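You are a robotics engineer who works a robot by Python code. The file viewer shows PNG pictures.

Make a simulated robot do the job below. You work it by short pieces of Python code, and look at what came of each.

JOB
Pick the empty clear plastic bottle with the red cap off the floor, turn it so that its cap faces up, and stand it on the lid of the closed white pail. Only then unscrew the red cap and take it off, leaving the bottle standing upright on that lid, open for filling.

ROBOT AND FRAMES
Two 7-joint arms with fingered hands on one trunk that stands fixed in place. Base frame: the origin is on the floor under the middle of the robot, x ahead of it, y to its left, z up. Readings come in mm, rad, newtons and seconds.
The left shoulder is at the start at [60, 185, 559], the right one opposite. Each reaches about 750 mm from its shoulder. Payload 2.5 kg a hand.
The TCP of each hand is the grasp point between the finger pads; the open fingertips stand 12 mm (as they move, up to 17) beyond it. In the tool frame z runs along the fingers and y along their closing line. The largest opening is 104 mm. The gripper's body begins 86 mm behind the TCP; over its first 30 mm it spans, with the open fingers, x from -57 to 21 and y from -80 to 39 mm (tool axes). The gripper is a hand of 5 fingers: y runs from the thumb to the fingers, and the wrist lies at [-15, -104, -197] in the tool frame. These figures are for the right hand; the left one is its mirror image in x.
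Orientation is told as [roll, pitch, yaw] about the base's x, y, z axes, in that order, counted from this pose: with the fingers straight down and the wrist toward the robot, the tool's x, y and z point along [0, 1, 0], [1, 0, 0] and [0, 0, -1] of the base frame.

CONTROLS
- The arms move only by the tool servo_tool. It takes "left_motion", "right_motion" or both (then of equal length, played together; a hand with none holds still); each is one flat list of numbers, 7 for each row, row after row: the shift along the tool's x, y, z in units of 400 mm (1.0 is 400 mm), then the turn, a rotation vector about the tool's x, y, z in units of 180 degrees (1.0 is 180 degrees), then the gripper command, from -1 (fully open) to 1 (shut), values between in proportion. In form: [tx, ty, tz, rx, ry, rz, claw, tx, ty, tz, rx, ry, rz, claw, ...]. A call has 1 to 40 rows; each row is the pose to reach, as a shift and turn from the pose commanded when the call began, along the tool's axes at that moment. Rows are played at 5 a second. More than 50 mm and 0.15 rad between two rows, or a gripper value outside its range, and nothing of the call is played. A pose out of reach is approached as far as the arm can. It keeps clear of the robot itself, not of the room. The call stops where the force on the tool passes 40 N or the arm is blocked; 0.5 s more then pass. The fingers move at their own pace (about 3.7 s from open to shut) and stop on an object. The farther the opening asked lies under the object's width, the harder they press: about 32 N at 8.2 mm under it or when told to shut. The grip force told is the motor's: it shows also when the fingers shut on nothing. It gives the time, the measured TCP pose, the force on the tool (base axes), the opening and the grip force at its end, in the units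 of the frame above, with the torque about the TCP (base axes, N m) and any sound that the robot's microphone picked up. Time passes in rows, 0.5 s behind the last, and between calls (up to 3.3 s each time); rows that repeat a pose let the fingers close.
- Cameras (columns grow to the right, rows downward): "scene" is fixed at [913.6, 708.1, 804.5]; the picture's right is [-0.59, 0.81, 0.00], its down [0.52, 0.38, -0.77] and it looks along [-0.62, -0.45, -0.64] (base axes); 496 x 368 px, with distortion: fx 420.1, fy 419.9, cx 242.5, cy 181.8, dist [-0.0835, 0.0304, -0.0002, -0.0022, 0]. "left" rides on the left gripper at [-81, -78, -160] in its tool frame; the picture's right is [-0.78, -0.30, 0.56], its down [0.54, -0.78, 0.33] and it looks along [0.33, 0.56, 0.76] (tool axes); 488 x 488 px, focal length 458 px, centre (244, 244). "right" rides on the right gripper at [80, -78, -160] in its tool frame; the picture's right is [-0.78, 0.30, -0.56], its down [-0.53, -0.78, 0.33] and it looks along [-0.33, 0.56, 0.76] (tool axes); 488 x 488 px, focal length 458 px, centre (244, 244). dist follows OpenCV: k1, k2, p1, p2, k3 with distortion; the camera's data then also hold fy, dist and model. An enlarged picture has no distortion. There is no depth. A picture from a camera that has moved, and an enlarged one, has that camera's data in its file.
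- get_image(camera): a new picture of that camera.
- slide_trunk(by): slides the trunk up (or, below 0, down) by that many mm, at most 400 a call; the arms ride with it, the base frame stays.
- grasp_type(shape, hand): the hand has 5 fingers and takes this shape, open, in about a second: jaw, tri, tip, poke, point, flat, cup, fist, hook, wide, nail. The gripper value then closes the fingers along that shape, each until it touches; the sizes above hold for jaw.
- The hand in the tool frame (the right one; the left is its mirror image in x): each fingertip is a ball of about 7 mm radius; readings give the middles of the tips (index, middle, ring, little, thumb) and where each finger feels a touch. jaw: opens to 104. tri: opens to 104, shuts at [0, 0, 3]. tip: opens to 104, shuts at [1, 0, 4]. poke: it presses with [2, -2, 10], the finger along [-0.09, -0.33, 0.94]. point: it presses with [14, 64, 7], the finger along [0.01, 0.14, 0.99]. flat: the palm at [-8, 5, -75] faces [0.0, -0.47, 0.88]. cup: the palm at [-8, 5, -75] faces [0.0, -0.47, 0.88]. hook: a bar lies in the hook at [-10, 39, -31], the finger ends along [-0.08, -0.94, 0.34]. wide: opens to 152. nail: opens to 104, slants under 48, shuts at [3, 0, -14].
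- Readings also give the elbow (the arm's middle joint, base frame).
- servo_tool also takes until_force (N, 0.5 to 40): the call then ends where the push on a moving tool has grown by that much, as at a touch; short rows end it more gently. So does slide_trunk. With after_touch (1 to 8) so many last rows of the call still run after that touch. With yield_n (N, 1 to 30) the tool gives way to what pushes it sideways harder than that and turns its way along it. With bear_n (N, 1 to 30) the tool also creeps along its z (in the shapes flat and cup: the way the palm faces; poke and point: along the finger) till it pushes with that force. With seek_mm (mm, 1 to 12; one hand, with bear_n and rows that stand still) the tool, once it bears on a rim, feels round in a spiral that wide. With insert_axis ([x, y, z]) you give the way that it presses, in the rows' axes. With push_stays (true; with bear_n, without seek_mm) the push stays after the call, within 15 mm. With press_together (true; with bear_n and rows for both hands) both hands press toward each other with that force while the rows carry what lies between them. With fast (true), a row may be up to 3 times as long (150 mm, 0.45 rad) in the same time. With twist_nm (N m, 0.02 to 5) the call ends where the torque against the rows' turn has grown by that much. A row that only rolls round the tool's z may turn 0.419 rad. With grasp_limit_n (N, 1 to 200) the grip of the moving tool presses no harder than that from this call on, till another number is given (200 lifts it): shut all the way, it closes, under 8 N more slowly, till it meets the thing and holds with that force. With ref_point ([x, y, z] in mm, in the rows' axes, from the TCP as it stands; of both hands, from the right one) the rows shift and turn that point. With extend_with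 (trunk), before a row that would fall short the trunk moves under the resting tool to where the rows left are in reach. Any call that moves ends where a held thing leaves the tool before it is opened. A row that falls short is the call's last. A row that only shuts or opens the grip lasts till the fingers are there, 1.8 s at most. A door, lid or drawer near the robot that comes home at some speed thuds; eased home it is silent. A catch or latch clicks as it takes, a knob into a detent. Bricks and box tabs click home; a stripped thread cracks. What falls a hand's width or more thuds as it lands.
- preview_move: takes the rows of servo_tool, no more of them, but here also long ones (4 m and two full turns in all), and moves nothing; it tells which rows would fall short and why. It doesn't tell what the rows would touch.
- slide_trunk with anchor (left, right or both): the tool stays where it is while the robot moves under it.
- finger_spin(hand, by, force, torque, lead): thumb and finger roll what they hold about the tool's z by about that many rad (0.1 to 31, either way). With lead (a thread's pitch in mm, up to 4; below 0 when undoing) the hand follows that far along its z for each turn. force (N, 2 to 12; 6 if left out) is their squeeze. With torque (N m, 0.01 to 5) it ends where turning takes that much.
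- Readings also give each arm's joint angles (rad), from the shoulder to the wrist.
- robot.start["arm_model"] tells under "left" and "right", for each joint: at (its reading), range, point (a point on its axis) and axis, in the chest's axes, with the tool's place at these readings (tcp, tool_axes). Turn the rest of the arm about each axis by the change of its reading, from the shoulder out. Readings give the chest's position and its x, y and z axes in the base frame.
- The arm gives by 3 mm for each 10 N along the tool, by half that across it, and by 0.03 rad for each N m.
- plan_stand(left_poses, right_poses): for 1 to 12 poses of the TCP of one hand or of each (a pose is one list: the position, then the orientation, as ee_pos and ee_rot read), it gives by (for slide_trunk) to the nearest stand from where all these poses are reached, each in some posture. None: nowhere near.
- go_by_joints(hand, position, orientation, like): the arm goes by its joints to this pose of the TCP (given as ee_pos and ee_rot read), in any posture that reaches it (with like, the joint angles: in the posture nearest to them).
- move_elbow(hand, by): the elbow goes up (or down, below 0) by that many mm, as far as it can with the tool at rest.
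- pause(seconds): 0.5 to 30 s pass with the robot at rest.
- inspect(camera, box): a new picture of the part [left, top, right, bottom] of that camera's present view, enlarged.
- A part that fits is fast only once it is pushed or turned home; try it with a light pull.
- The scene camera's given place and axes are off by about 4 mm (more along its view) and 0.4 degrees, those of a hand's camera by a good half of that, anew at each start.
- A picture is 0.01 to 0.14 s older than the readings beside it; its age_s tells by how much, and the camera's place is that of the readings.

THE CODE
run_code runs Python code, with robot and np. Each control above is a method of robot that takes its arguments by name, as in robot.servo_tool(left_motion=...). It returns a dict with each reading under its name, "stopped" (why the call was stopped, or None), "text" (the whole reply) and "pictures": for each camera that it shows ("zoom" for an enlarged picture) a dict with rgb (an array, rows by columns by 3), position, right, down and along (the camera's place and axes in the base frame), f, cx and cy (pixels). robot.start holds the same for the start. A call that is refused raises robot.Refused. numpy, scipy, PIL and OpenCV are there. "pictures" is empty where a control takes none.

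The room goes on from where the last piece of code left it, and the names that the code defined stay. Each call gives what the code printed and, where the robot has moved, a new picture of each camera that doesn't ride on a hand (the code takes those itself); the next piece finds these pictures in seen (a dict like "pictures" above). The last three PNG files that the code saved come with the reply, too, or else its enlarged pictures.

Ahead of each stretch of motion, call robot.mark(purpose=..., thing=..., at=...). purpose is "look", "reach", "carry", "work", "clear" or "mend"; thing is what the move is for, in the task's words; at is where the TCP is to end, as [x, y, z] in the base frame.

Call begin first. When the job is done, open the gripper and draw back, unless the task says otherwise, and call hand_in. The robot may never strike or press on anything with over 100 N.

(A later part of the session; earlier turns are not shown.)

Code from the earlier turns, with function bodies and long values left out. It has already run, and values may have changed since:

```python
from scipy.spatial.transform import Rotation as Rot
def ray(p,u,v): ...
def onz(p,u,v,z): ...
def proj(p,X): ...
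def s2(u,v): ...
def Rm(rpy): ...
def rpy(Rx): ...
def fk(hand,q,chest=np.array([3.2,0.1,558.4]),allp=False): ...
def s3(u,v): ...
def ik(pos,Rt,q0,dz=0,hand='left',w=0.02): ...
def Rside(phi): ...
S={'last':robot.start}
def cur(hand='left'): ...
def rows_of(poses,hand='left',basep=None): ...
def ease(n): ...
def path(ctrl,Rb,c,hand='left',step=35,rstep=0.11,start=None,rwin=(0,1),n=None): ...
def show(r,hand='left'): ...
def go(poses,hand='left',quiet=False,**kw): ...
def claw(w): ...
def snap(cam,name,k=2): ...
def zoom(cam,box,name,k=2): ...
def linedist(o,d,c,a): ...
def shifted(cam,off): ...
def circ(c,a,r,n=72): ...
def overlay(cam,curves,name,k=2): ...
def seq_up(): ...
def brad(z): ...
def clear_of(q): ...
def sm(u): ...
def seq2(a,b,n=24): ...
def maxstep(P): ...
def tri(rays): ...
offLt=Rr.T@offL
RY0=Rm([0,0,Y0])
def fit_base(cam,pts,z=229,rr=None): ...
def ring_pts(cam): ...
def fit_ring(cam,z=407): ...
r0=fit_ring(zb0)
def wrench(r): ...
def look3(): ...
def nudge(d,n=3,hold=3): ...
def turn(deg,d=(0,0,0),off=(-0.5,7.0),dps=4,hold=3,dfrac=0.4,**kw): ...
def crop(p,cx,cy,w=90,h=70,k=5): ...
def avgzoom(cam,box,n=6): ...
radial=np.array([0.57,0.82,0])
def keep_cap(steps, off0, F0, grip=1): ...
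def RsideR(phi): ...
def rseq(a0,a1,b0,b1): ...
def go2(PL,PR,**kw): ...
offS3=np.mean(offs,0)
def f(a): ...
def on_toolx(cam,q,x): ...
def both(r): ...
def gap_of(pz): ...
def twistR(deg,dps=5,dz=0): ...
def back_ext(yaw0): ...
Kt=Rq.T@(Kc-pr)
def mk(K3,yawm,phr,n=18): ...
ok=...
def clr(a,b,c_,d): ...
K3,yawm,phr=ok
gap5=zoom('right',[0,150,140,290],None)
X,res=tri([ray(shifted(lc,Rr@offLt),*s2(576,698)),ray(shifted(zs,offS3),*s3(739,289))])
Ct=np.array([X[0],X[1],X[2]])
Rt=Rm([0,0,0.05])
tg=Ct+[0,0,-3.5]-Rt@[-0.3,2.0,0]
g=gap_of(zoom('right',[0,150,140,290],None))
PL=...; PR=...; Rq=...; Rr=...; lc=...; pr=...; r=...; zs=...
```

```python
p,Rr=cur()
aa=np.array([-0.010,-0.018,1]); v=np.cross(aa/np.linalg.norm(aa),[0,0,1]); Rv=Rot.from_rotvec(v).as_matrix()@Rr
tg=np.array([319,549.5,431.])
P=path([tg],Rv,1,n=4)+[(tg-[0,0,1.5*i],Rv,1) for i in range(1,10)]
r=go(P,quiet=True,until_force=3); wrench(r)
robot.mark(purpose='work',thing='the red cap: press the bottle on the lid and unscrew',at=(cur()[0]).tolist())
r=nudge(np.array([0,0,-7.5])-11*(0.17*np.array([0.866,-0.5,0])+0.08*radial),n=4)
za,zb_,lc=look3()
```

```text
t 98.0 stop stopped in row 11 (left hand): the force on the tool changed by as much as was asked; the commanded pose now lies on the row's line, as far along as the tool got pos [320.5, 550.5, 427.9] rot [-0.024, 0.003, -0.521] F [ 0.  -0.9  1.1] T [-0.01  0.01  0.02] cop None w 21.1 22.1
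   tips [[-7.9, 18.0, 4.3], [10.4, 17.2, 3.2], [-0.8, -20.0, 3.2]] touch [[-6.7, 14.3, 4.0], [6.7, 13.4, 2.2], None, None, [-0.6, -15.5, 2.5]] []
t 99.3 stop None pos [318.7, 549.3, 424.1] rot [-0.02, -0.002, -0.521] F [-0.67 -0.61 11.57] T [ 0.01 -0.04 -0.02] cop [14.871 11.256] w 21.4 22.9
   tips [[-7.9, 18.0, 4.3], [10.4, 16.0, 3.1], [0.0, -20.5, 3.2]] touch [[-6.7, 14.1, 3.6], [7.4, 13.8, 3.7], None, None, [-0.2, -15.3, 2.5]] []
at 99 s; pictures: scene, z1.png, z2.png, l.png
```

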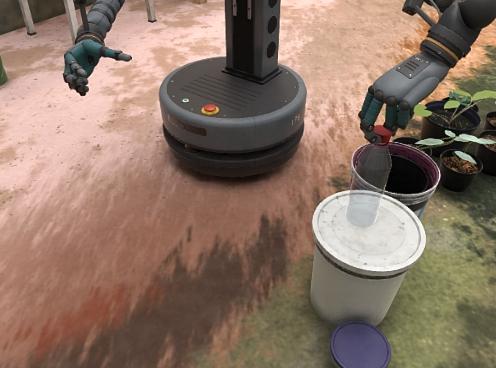

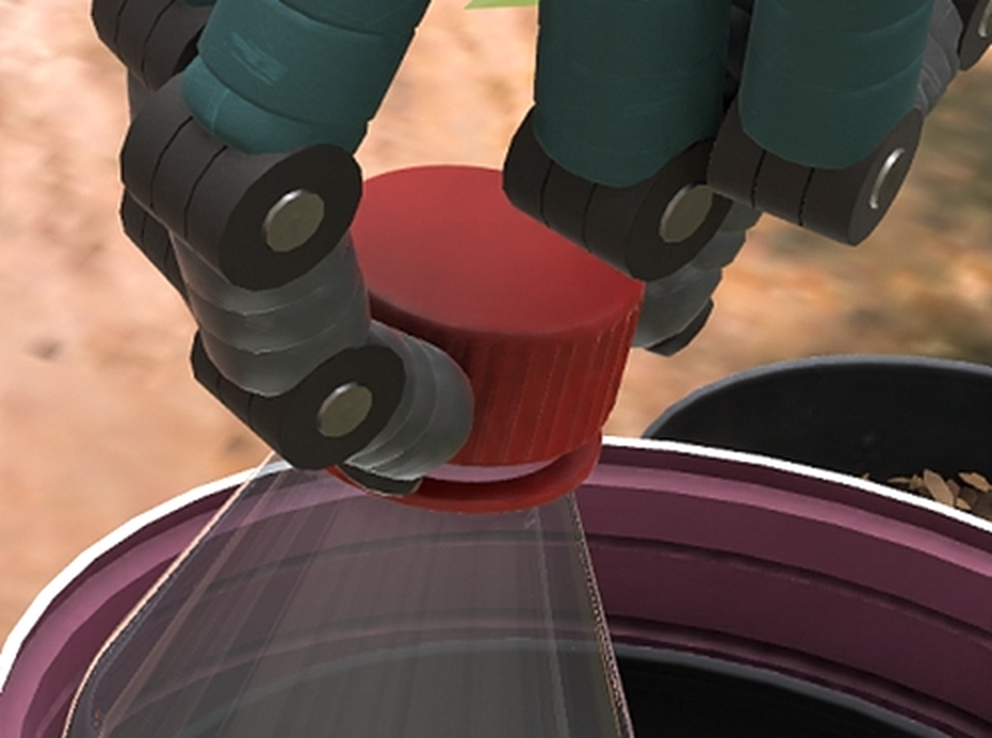

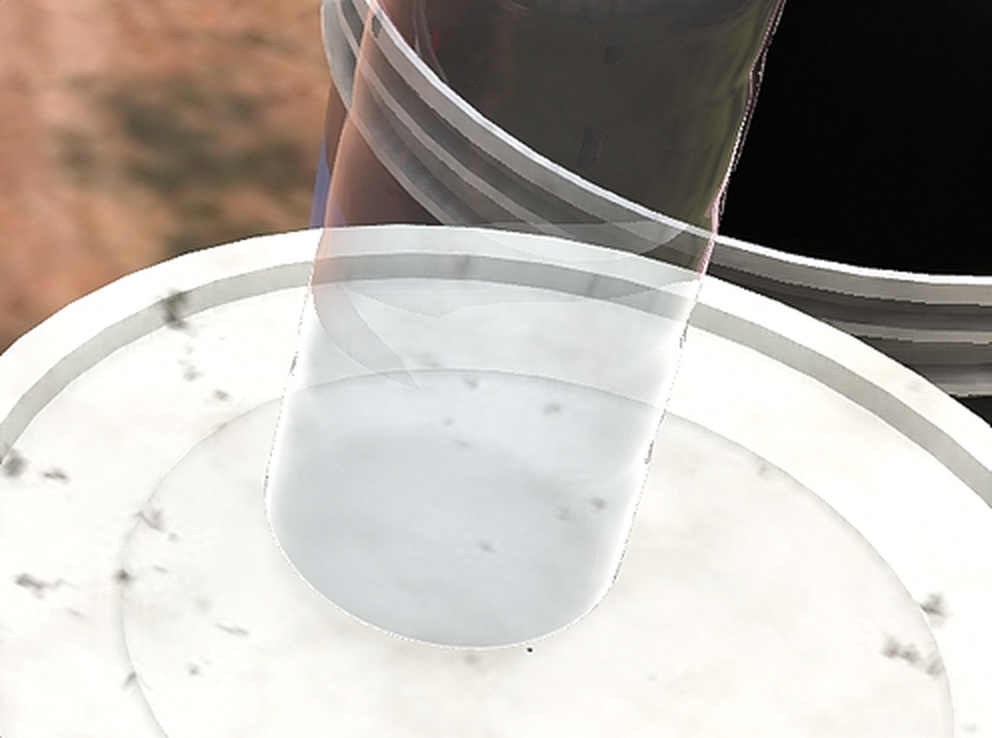

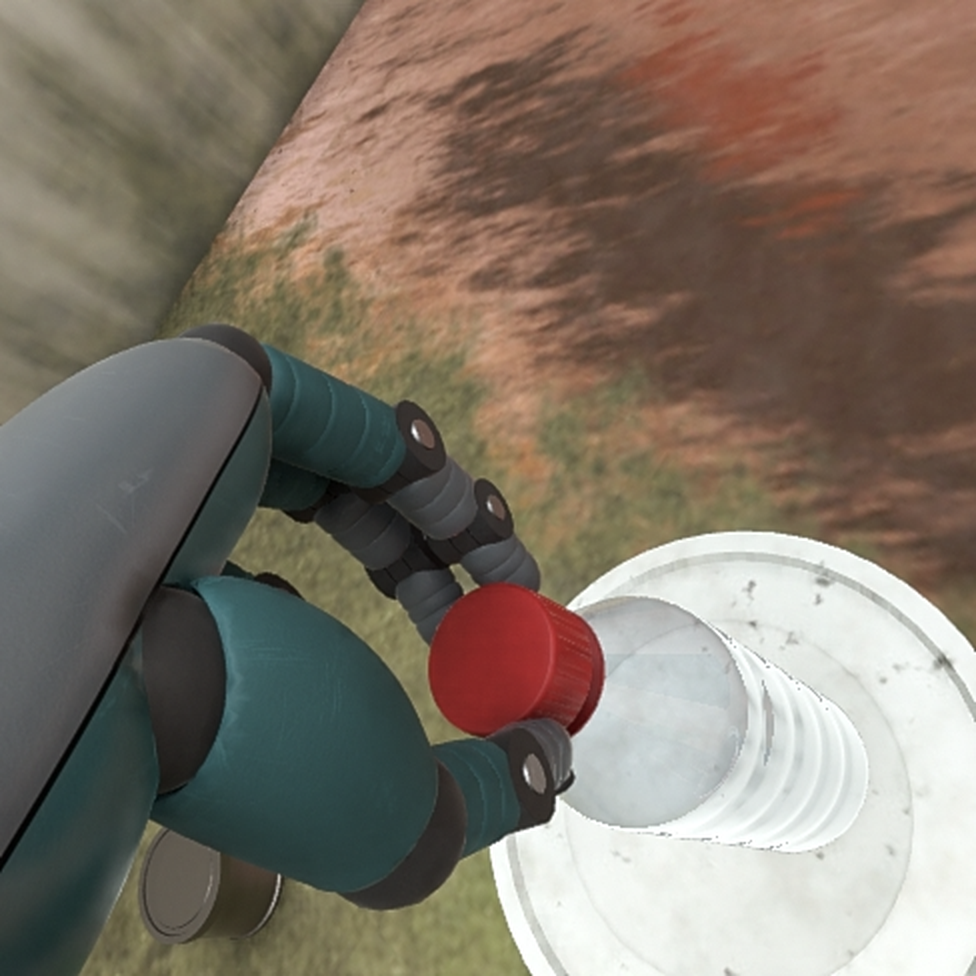

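```python
def cop_of(r):
    F=np.array(r.get('left_mean force',r['left_wrist_force'])); T=np.array(r['left_wrist_torque'])*1000; h=r['left_ee_pos'][2]-227
    return np.array([(-T[1]-h*F[0])/F[2],(T[0]-h*F[1])/F[2]]),F[2]
def stroke(deg,Ft=13,off=(0,1.8)):
    cp,Fz=cop_of(S['last']); d=np.r_[-np.clip(cp,-25,25)*0.065,np.clip((Fz-Ft)*0.6,-3,3)+deg/360*4]
    return turn(deg,d=d,off=off,dps=8)
r=stroke(64)
cp,Fz=cop_of(r)
if r['stopped'] is None and abs(r['left_fingertips'][4][0])<5 and 7<Fz<20:
    r=stroke(64)
za,zb_,lc=look3()
```

```text
t 101.4 stop None pos [317.3, 546.1, 426.4] rot [-0.019, -0.009, 0.586] F [-0.59  0.55  9.42] T [ 0.01 -0.01 -0.03] cop [ 13.551 -10.581] w 21.7 22.0
   tips [[-9.2, 16.8, 4.5], [9.8, 17.1, 2.6], [1.8, -21.6, 1.7]] touch [[-6.7, 14.0, 4.1], [8.4, 13.1, 2.9], None, None, [1.2, -15.5, 2.1]] []
t 103.5 stop None pos [317.5, 545.9, 426.6] rot [-0.015, -0.013, 1.712] F [-0.31 -0.18 13.52] T [-0.09  0.   -0.01] cop [ 4.577 -3.999] w 22.1 21.7
   tips [[-7.9, 17.3, 3.9], [9.2, 16.1, 3.0], [0.3, -21.5, 3.2]] touch [[-5.9, 12.6, 3.5], [7.1, 12.4, 3.5], None, None, [0.2, -14.8, 2.9]] []
at 104 s; pictures: scene, z1.png, z2.png, l.png
```

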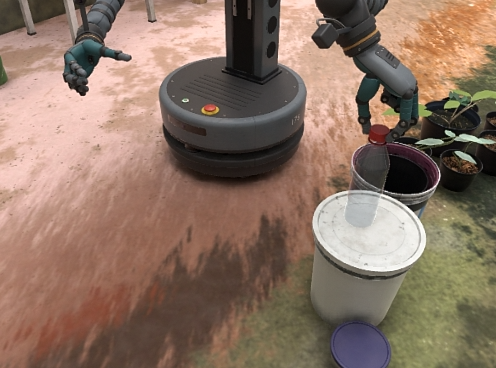

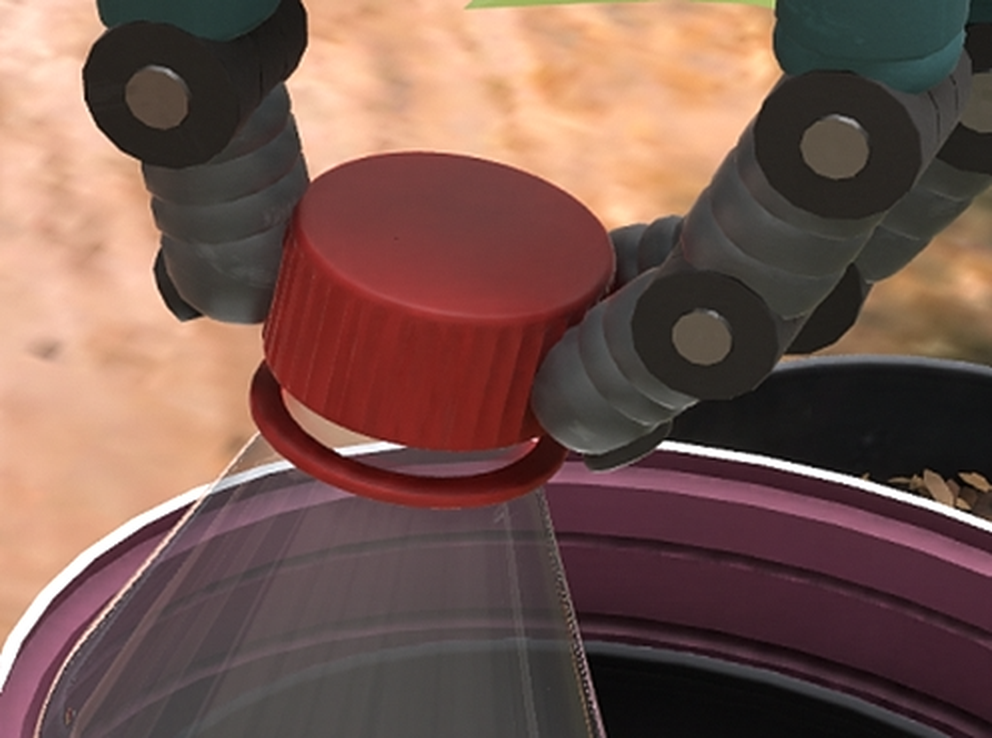

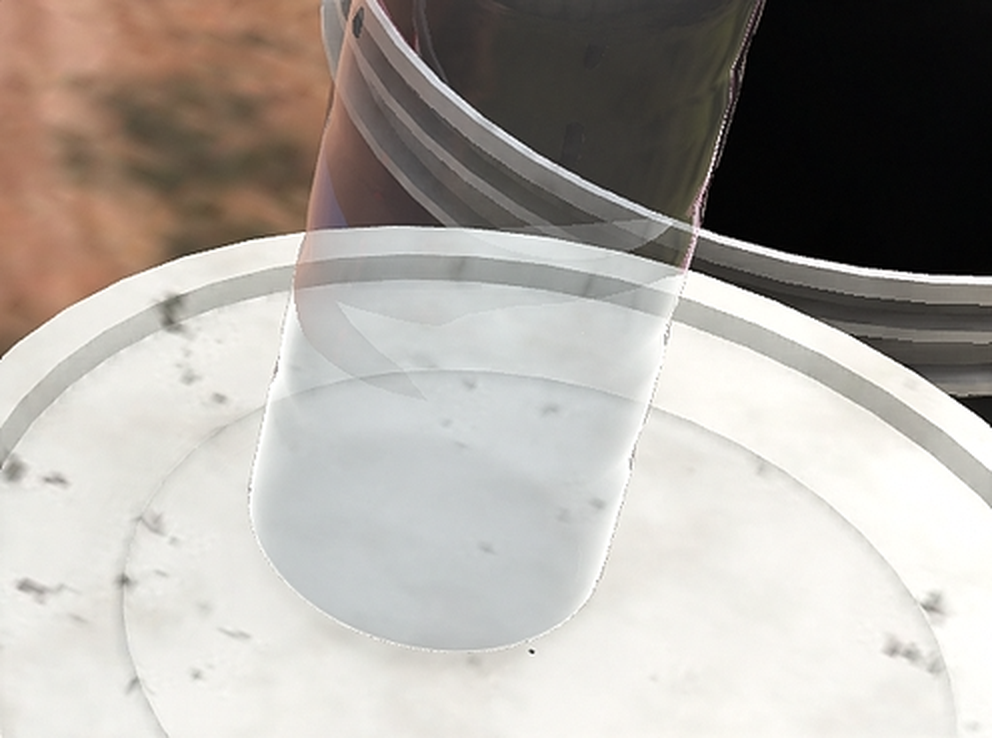

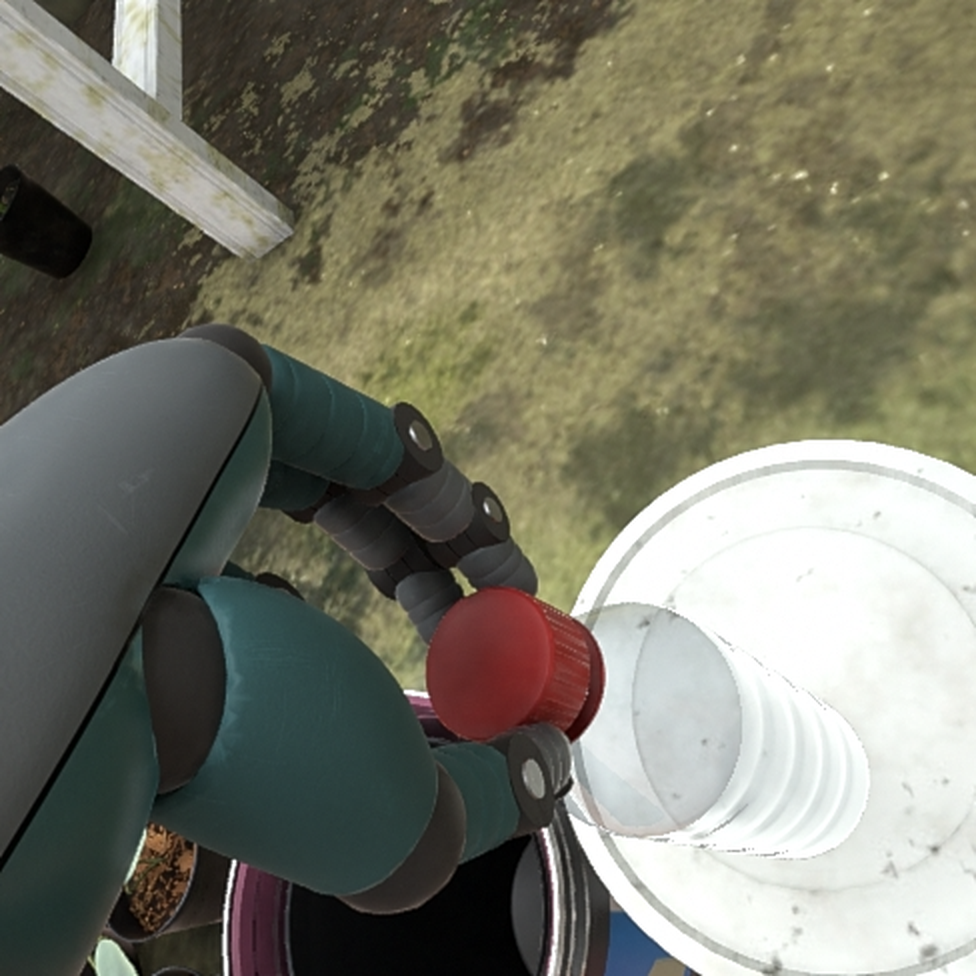

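```python
print([l for l in S['last']['text'].split('\n') if 'left' in l and 'joint' in l])
r=stroke(66,Ft=14)
print([l for l in r['text'].split('\n') if not l.startswith(('right','chest'))][-7:])
za,zb_,lc=look3()
```

```text
['left_joint angles: [-0.054, 0.883, 0.328, 1.709, 0.211, -1.808, 1.431]', "left joints allow a turn about the tool's z of: [2.793, -1.571]"]
t 106.0 stop None pos [319.4, 547.4, 426.7] rot [-0.01, -0.014, 2.861] F [ 0.38 -0.89 16.85] T [-0.02 -0.06 -0.05] cop [-0.943  9.361] w 22.8 21.8
   tips [[-7.8, 16.2, 3.0], [9.2, 16.1, 3.0], [0.3, -21.5, 3.2]] touch [[-6.5, 13.9, 3.2], [6.8, 11.4, 2.0], None, None, [-0.3, -15.6, 2.9]] []
['left_shape: tri', 'left_fingertips: [[-7.8, 16.2, 3.0], [9.2, 16.1, 3.0], [24.6, -4.5, -66.3], [37.5, -5.5, -70.9], [0.3, -21.5, 3.2]]', 'left_touch: [[-6.5, 13.9, 3.2], [6.8, 11.4, 2.0], -, -, [-0.3, -15.6, 2.9]]', 'left_joint angles: [0.894, 1.08, -0.838, 0.909, 0.892, -2.026, 2.524]', 'left_elbow: [179.2, 418.9, 651.1]', "left joints allow a turn about the tool's z of: [2.443, -0.349]", 'trunk travel left (down, up): [-284.0, 566.0]']
at 106 s; pictures: scene, z1.png, z2.png, l.png
```

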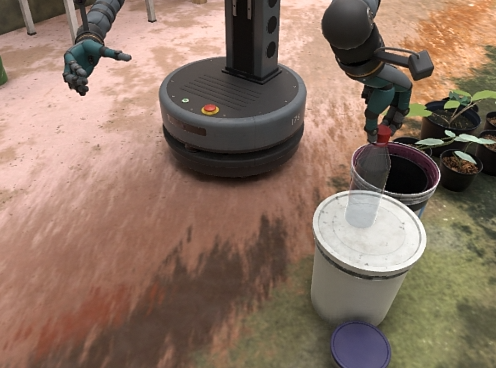

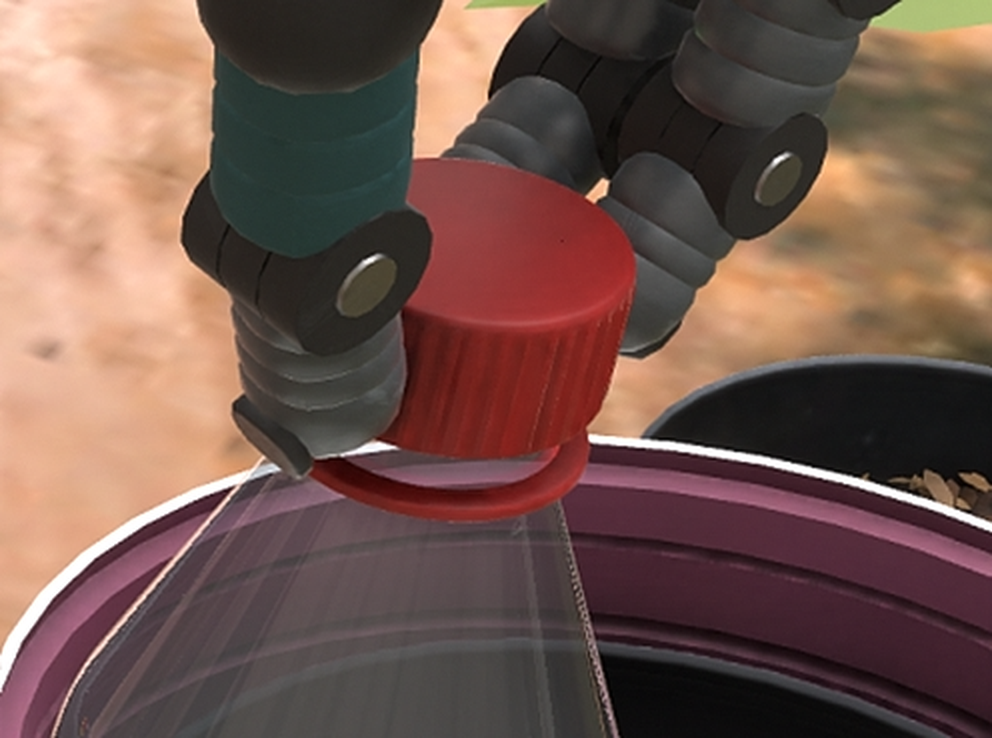

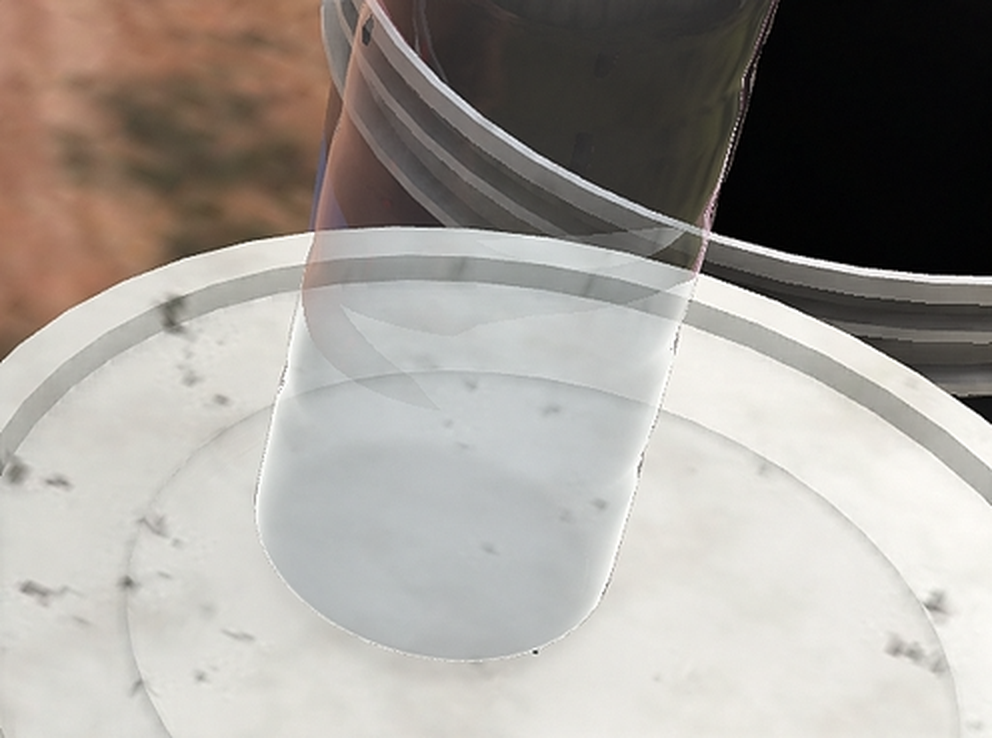

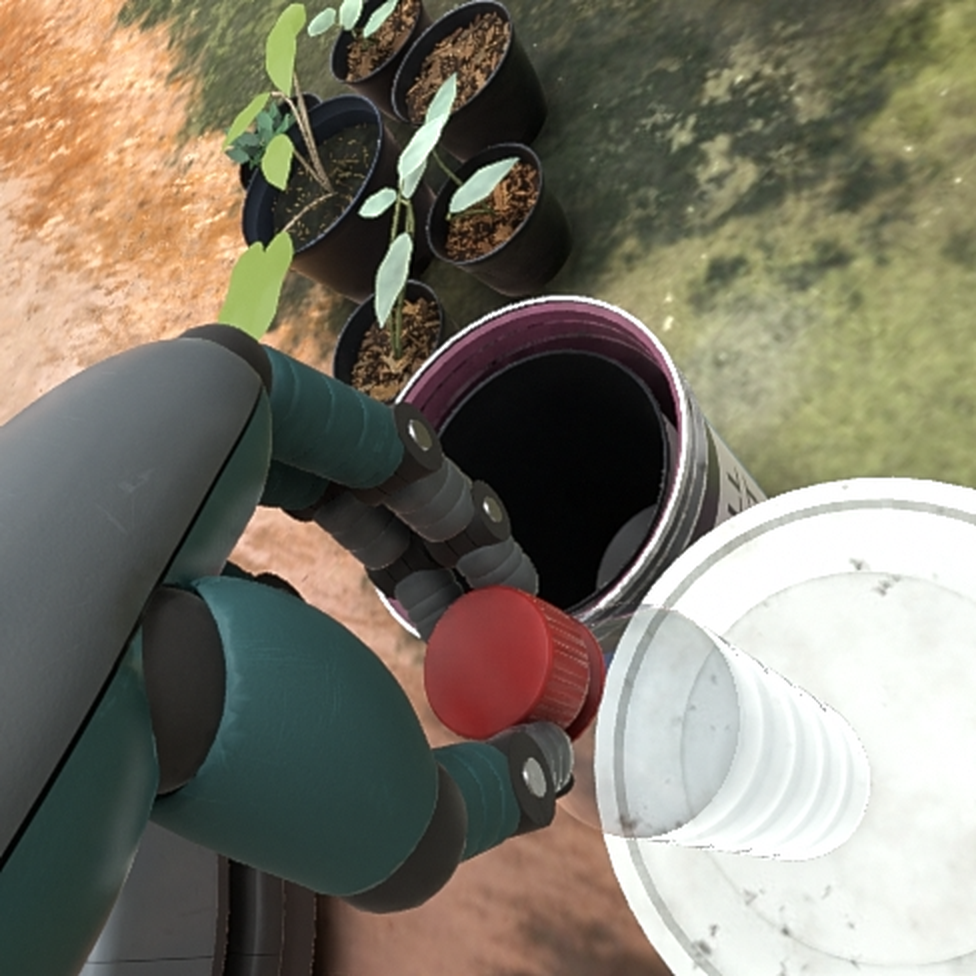

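```python
p,Rr=cur(); ty=Rr[:,1]*[1,1,0]
r=nudge(np.array([0,-0.5,10.5])+16*(0.12*ty+0.06*radial),n=4,hold=2)
p,Rr=cur()
Pb=[(p,Rm([0,0,np.radians(y)]),claw(56)) for y in range(160,-31,-10)]
print(robot.preview_move(left_motion=rows_of(Pb))['text'].split('\n')[0])
za,zb_,lc=look3()
```

```text
t 107.1 stop None pos [317.4, 549.4, 427.4] rot [-0.006, -0.015, 2.86] F [-0.1 -0.6 -0.6] T [ 0.   -0.05 -0.03] cop None w 21.6 22.3
   tips [[-9.1, 17.8, 4.1], [8.8, 16.1, 4.4], [-0.7, -21.2, 3.4]] touch [[-5.9, 14.3, 3.6], [6.9, 12.6, 3.7], None, None, [0.1, -16.4, 2.9]] []
left hand would fall short: row 19, 20 (row 19: the arm is stretched; short by 1.0 mm and 2.618 rad; another posture of the arm reaches the last pose; with extend_with the robot looks for a place from which the rows are in reach)
at 107 s; pictures: scene, z1.png, z2.png, l.png
```

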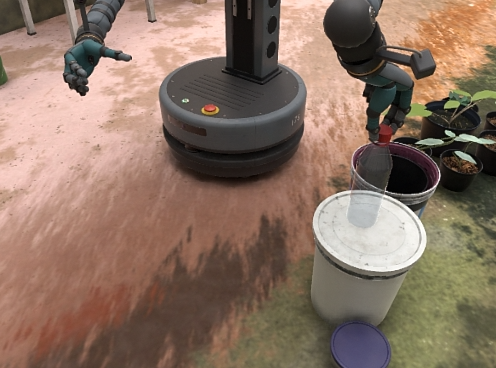

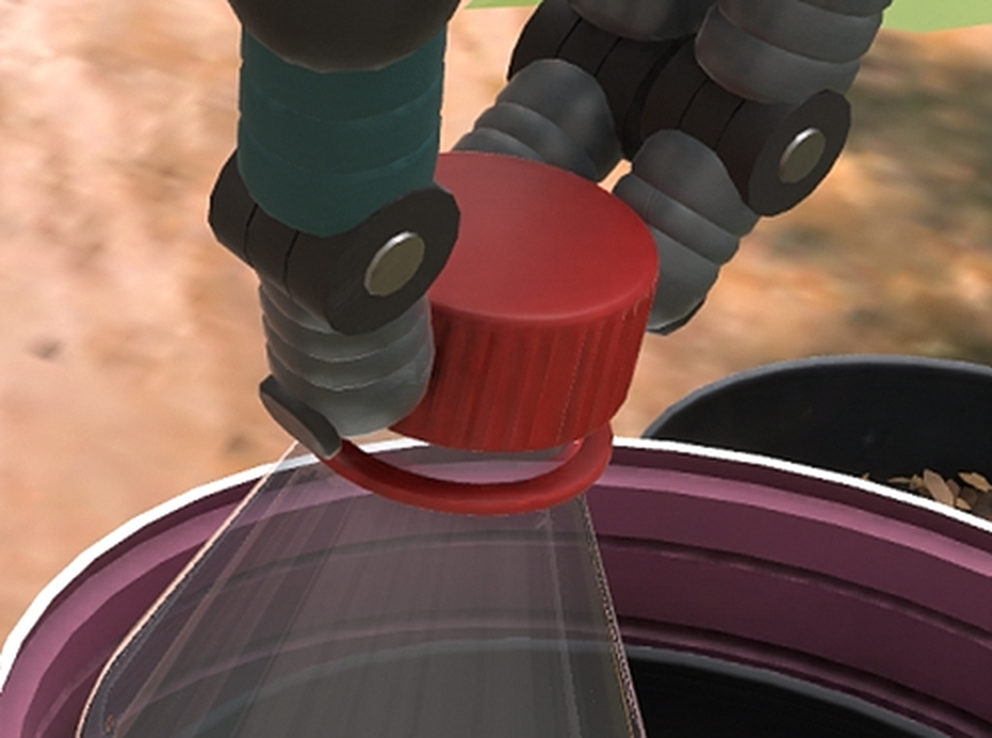

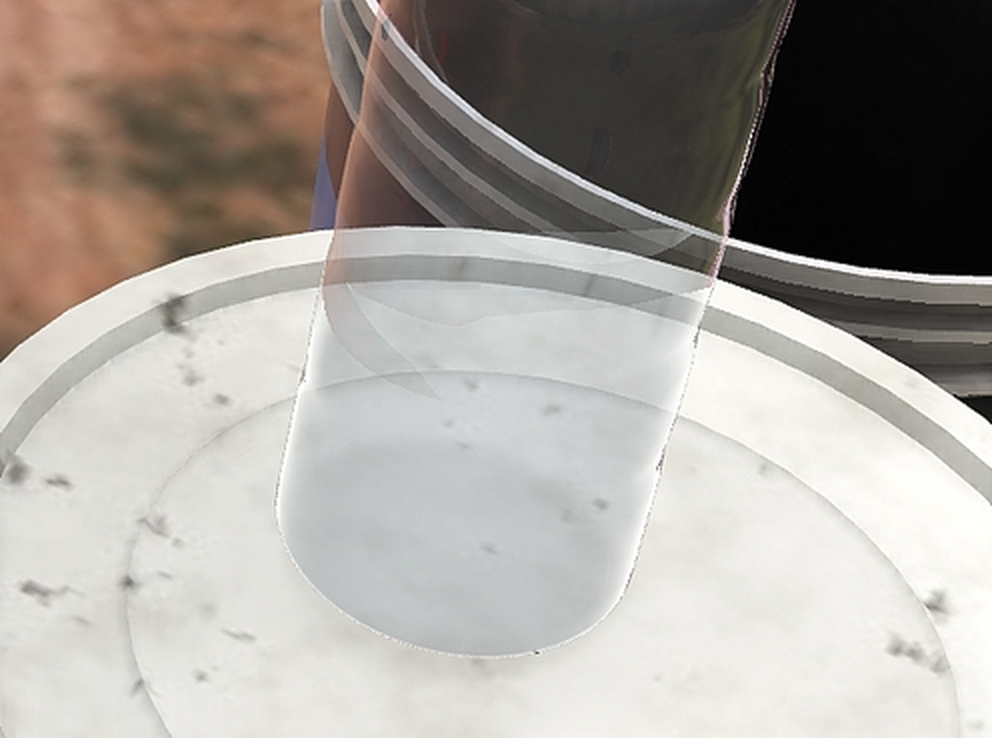

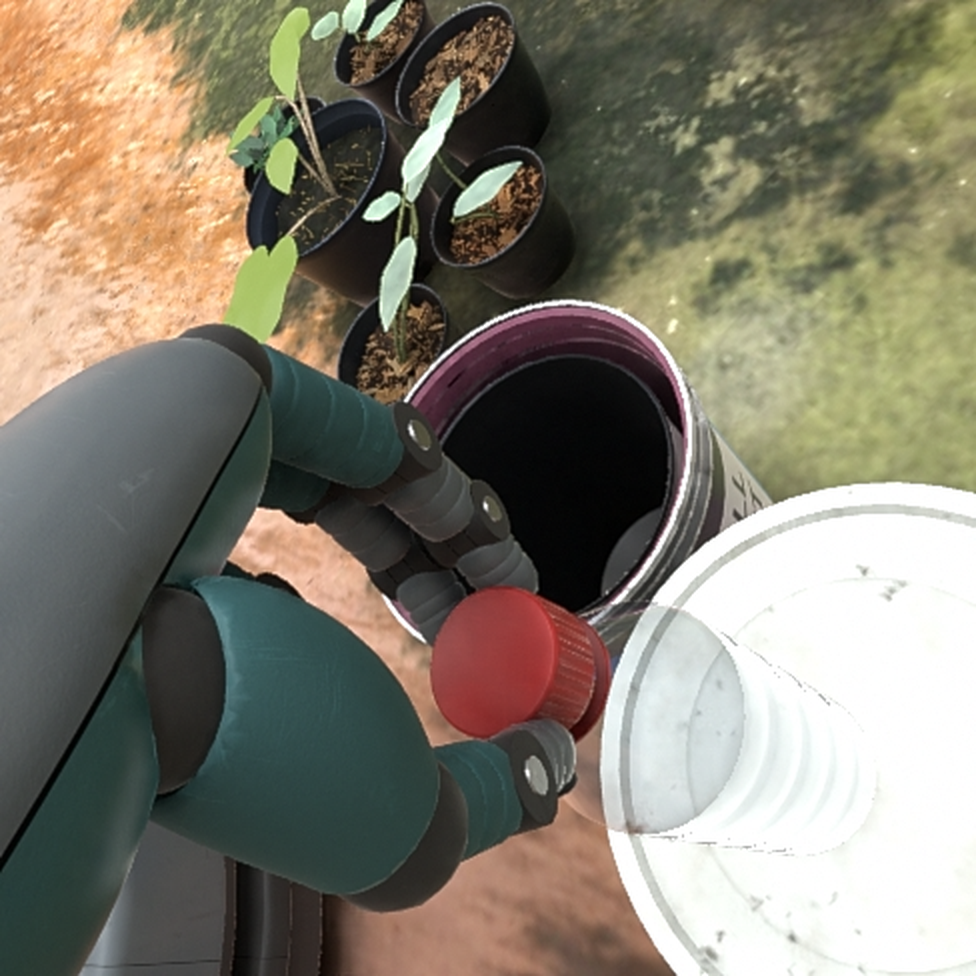

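```python
rows=[]
for w in (26,34,42,56): rows+=[0,0,0.7/400,0,0,0,claw(w)]
r=robot.servo_tool(left_motion=rows); S['last']=r; wrench(r)
za=zoom('scene',[355,115,410,160],None); rr=fit_ring(za); print(rr,rr[0]-r0[0])
if np.linalg.norm(rr[0]-r0[0])<8:
    Cn=np.r_[np.array([321.0,549.3])+rr[0]-r0[0],428.0]
    p,Rr=cur(); e0=rpy(Rr); n=26; P=[]
    for e in ease(n):
        k=min(1,e*4); P.append((p+(Cn-p)*k,Rm([e0[0]*(1-k),e0[1]*(1-k),e0[2]+(np.radians(-12)-e0[2])*e]),claw(56) if e<0.9 else claw(48)))
    print(maxstep(P))
    robot.mark(purpose='reach',thing='the red cap, for the next stroke',at=Cn.tolist())
    r=go(P,quiet=True); wrench(r); print([l for l in r['text'].split('\n') if 'left' in l and 'joint' in l])
za,zb_,lc=look3()
```

```text
t 109.3 stop None pos [317.4, 549.4, 427.4] rot [-0.008, -0.018, 2.859] F [-0.03  0.16  0.22] T [ 0.03 -0.02 -0.02] cop None w 54.7 0.1
   tips [[-8.8, 35.1, 4.3], [8.2, 34.7, 3.9], [0.1, -35.9, 2.8]] touch None []
(array([313.428, 549.044]), np.float64(0.06276058850098565)) [-3.128  0.783]
0.1473465490806778
t 115.3 stop None pos [317.7, 549.4, 427.4] rot [-0.001, -0.003, -0.208] F [-0.7  0.1 -0.7] T [-0.01  0.   -0.01] cop None w 47.7 0.0
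   tips [[-8.4, 31.7, 4.4], [7.9, 31.7, 4.4], [-0.2, -32.8, 2.9]] touch None []
['left_joint angles: [1.093, 1.765, -1.644, 1.307, 2.515, -0.688, -1.192]', "left joints allow a turn about the tool's z of: [0.873, -0.349]"]
at 115 s; pictures: scene, z1.png, z2.png, l.png
```

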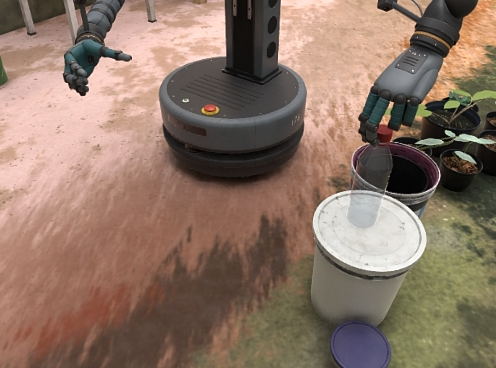

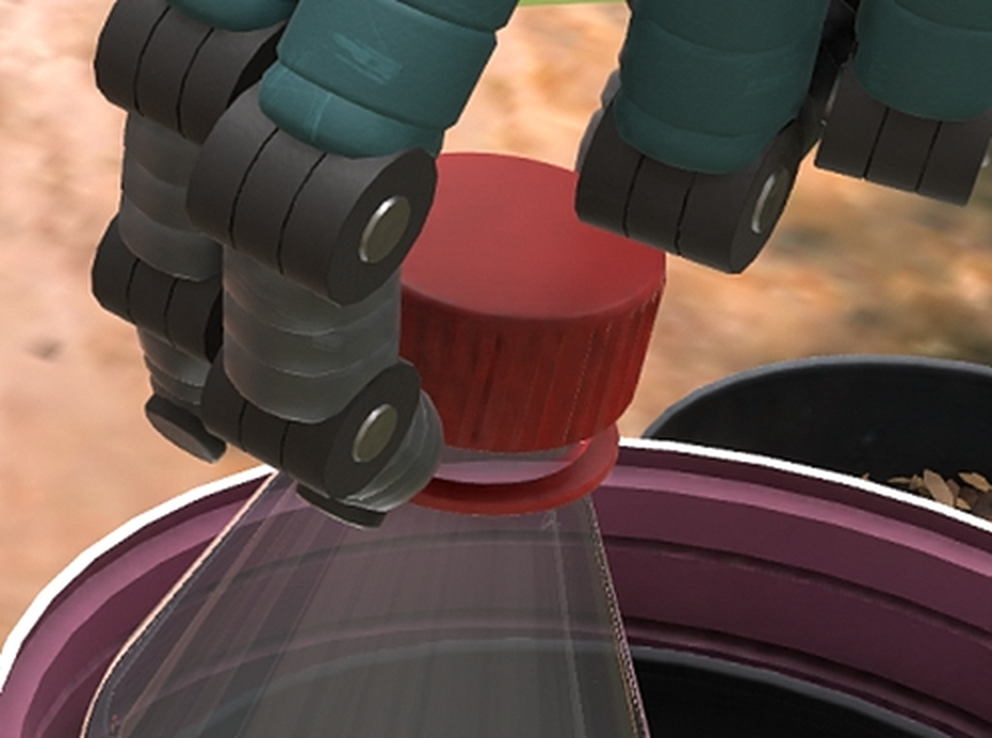

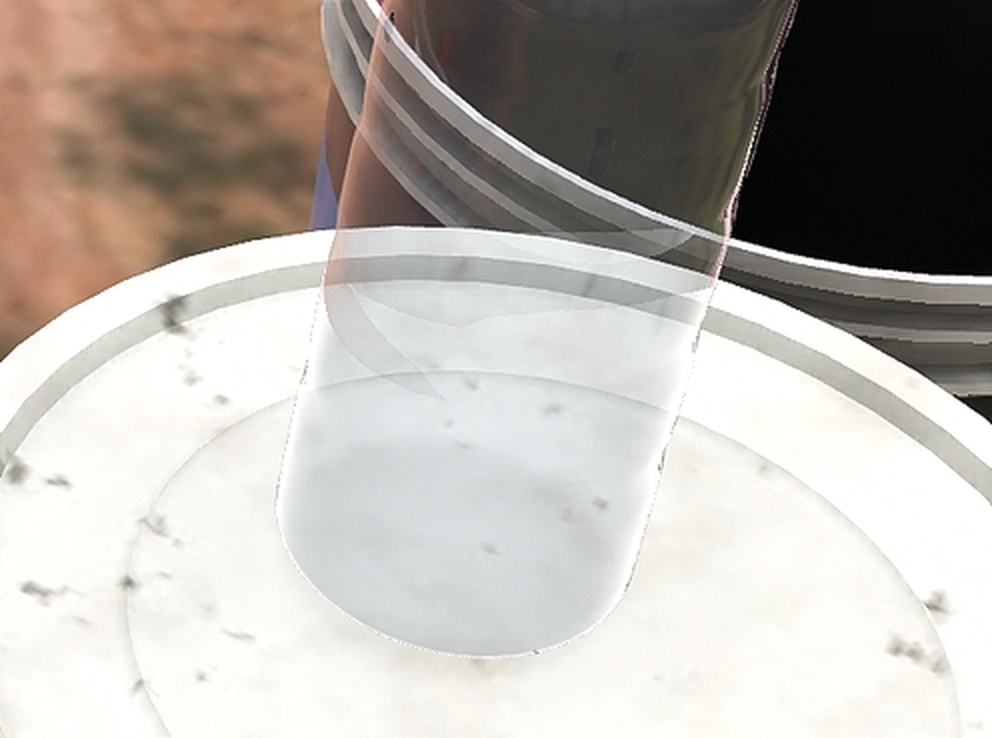

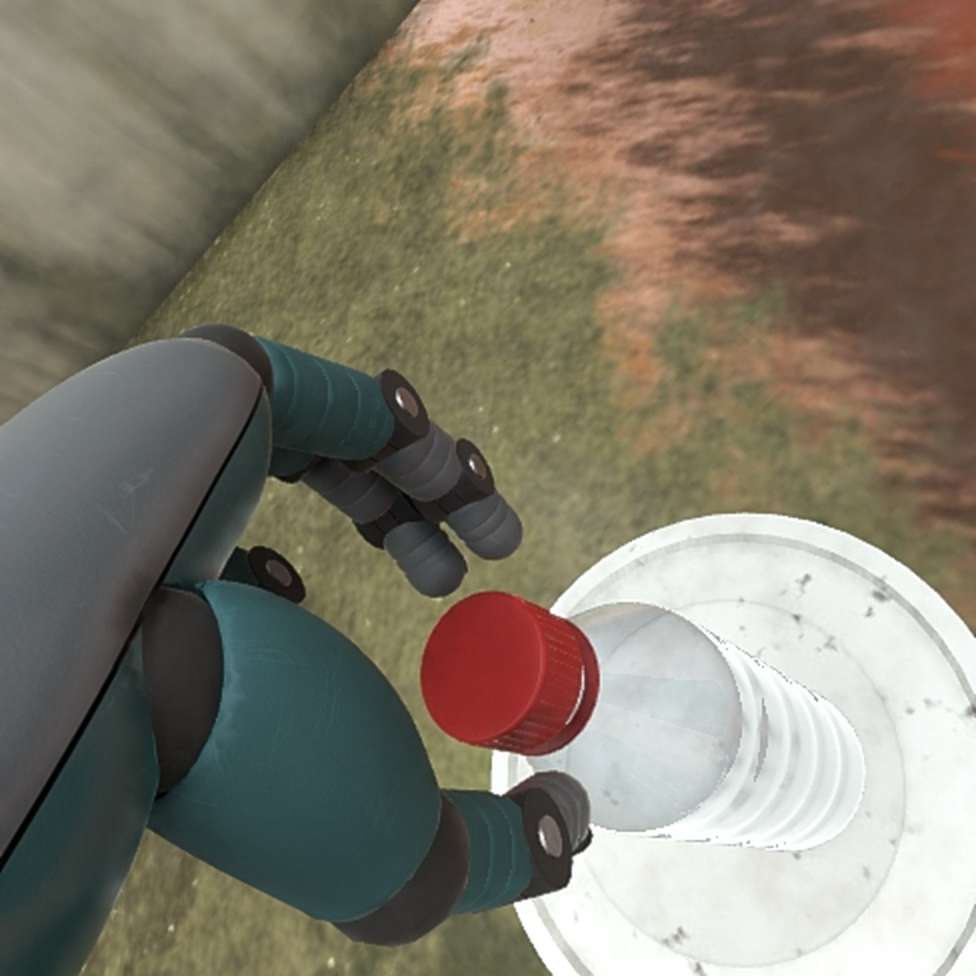

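```python
p,Rr=cur(); print(S['last']['left_elbow'])
Pb=[(p-[0,0,7],Rm([0,0,np.radians(y)]),1) for y in range(-12,157,8)]
print(robot.preview_move(left_motion=rows_of(Pb))['text'].split('\n')[0])
```

```text
[30.9, 454.5, 741.9]
every row is in reach
at 115 s; pictures: scene
```

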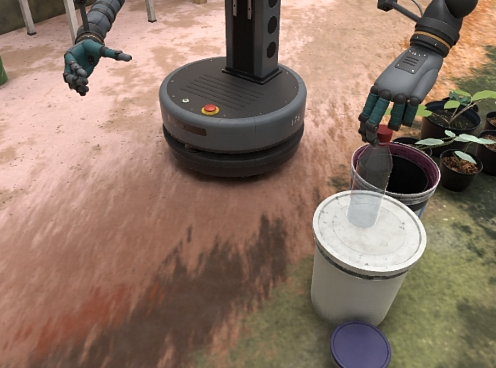

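```python
robot.mark(purpose='work',thing='the red cap: press the bottle on the lid and unscrew',at=[318,550,429])
d=[0.5/400,-0.5/400,-1.5/400,0,0,0]
r=robot.servo_tool(left_motion=d+[claw(40)]+d+[1]+d+[1],grasp_limit_n=22); S['last']=r; wrench(r)
za,zb_,lc=look3()
```

```text
t 117.4 stop None pos [318.2, 549.2, 429.8] rot [-0.001, -0.003, -0.206] F [ 0.31 -0.04  0.23] T [0.01 0.   0.  ] cop None w 22.3 18.0
   tips [[-9.2, 16.7, 4.2], [9.2, 17.9, 2.8], [0.2, -20.2, 2.7]] touch [[-6.4, 13.0, 4.6], [6.8, 14.1, 3.0], None, None, [0.4, -16.3, 3.3]] []
at 117 s; pictures: scene, z1.png, z2.png, l.png
```

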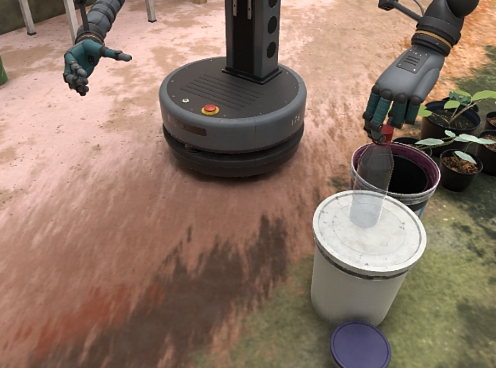

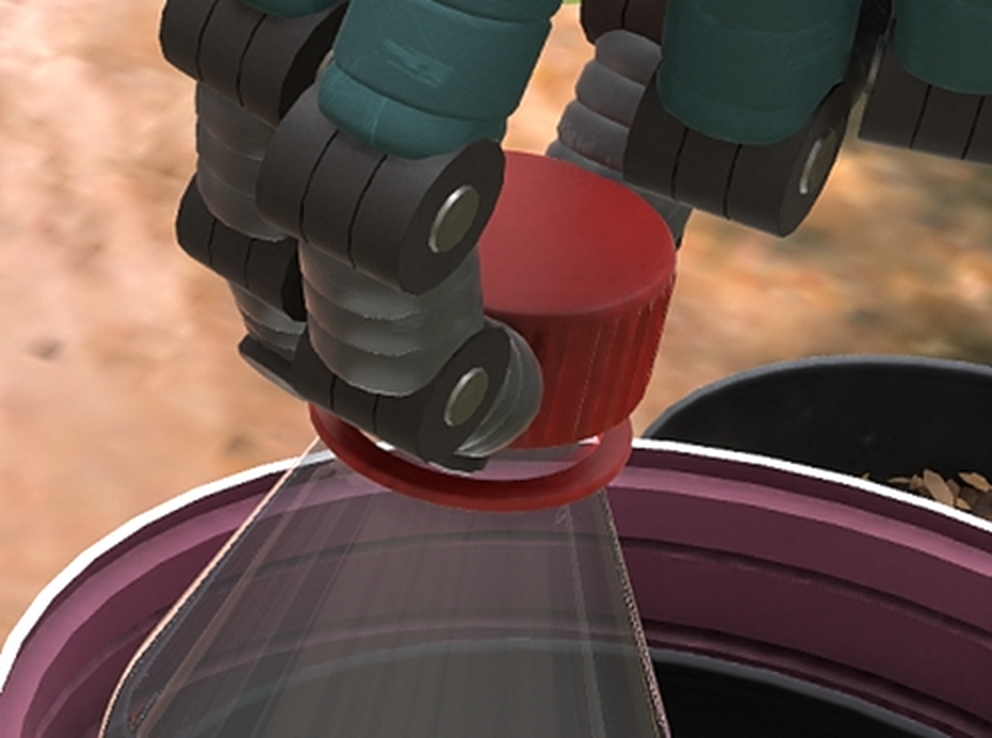

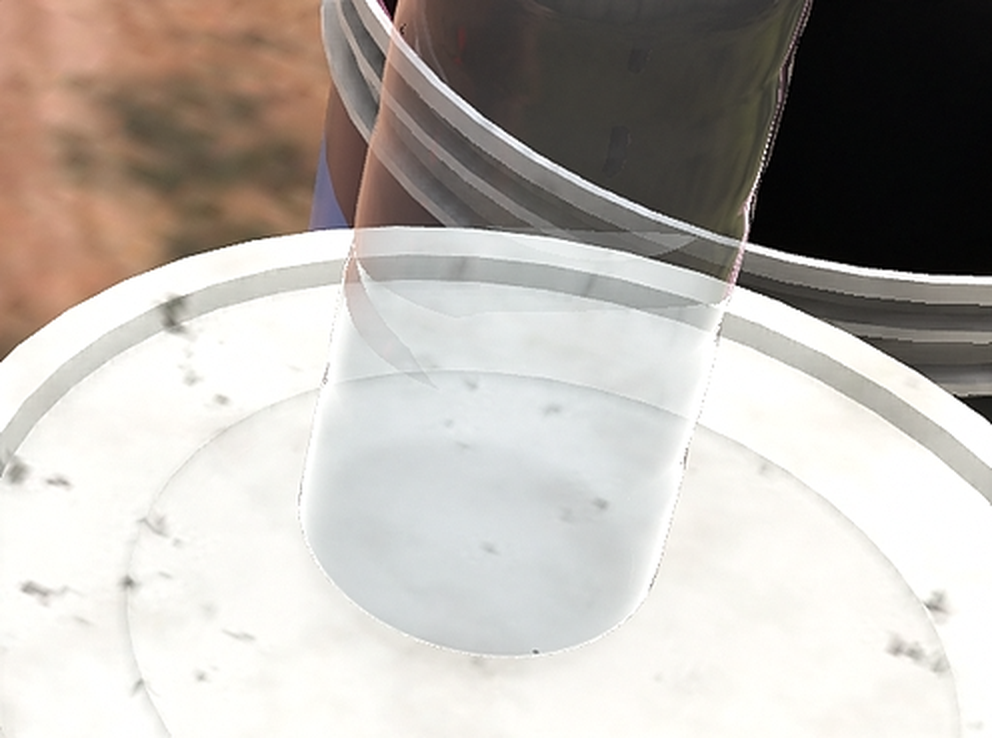

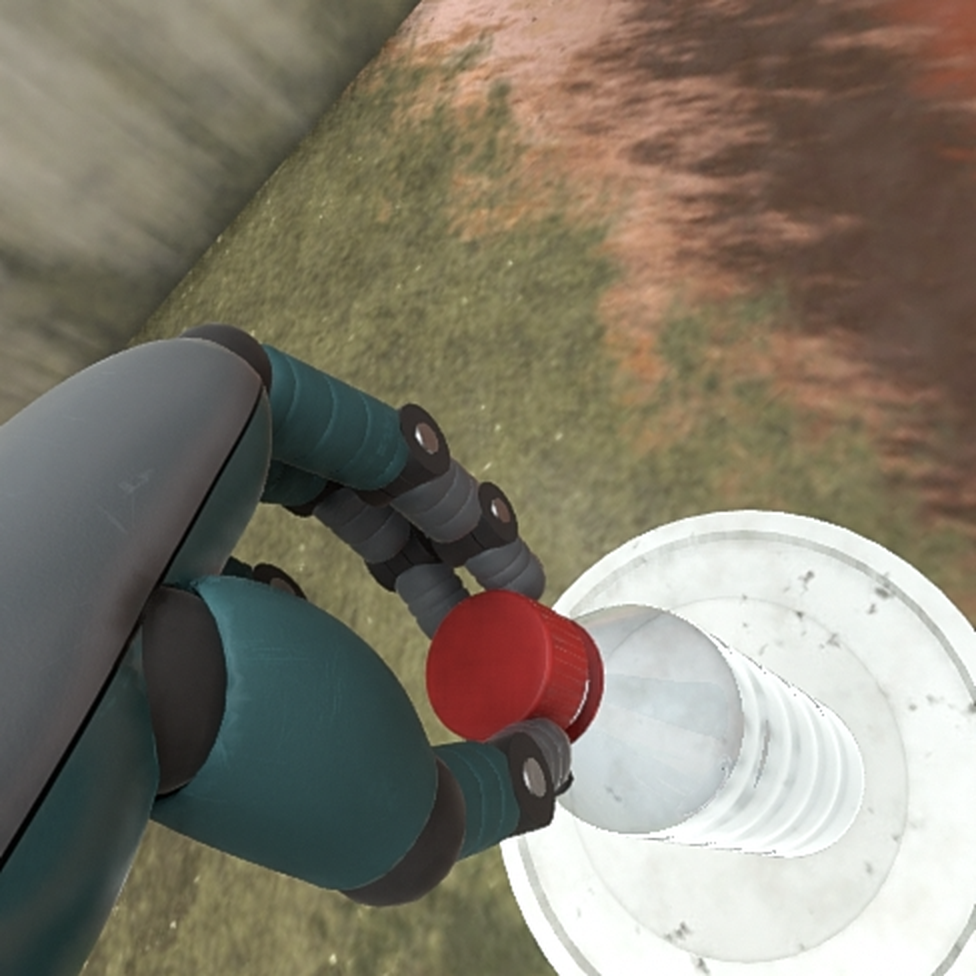

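```python
p,Rr=cur(); ty=Rr[:,1]*[1,1,0]
v=np.cross(np.array([0.6,-2.6,200])/200,[0,0,1]); piv=np.r_[p[:2],227]; P=[]
for k in (0.25,0.5,0.75,1,1,1):
    Rc=Rot.from_rotvec(v*min(1,2*k)).as_matrix(); P.append((piv+Rc@(p-piv)+k*(np.array([0,0,-8.5])-12*(0.13*ty+0.08*radial)),Rc@Rr,1))
r=go(P,quiet=True); wrench(r)
for deg in (56,56):
    cp,Fz=cop_of(r)
    if r['stopped'] is None and abs(r['left_fingertips'][4][0])<5 and 6<Fz<20:
        r=stroke(deg,off=(0,0.8)); print([l for l in r['text'].split('\n') if not l.startswith(('left_','right','t:','trunk','chest'))],r['left_joint angles'])
za,zb_,lc=look3()
```

```text
t 118.7 stop None pos [317.3, 551.9, 427.6] rot [-0.007, -0.017, -0.202] F [-1.05  0.05 12.85] T [-0.02  0.02 -0.01] cop [14.835 -2.337] w 20.7 22.5
   tips [[-8.8, 16.0, 3.7], [7.9, 17.5, 3.0], [1.0, -20.3, 2.7]] touch [[-6.8, 12.3, 3.7], [6.6, 13.8, 2.7], None, None, [0.0, -15.2, 3.3]] []
t 121.0 stop None pos [314.7, 552.3, 428.4] rot [-0.006, -0.013, 0.77] F [-1.28 -0.25 11.01] T [-0.04  0.02 -0.05] cop [21.598  0.94 ] w 20.5 21.6
   tips [[-10.3, 16.4, 4.1], [7.9, 17.5, 3.0], [0.6, -19.9, 2.5]] touch [[-8.1, 12.2, 3.3], [6.2, 14.4, 2.7], None, None, [-1.0, -16.2, 3.0]] []
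["left joints allow a turn about the tool's z of: [0.175, -2.443]"] [0.641, 1.866, -1.309, 1.777, 0.84, -0.515, 1.36]
t 122.9 stop None pos [313.4, 552.4, 427.6] rot [-0.008, -0.013, 1.748] F [-0.4   0.04 12.99] T [-0.04 -0.03 -0.06] cop [ 8.487 -3.697] w 21.0 21.8
   tips [[-9.7, 17.8, 3.6], [8.8, 17.1, 2.8], [-2.2, -20.3, 2.0]] touch [[-8.8, 13.4, 4.1], [5.8, 12.7, 3.3], None, None, [-2.4, -16.7, 3.4]] []
["left joints allow a turn about the tool's z of: [1.222, -1.571]"] [0.763, 1.566, -1.152, 1.688, 0.888, -1.44, 2.051]
at 123 s; pictures: scene, z1.png, z2.png, l.png
```

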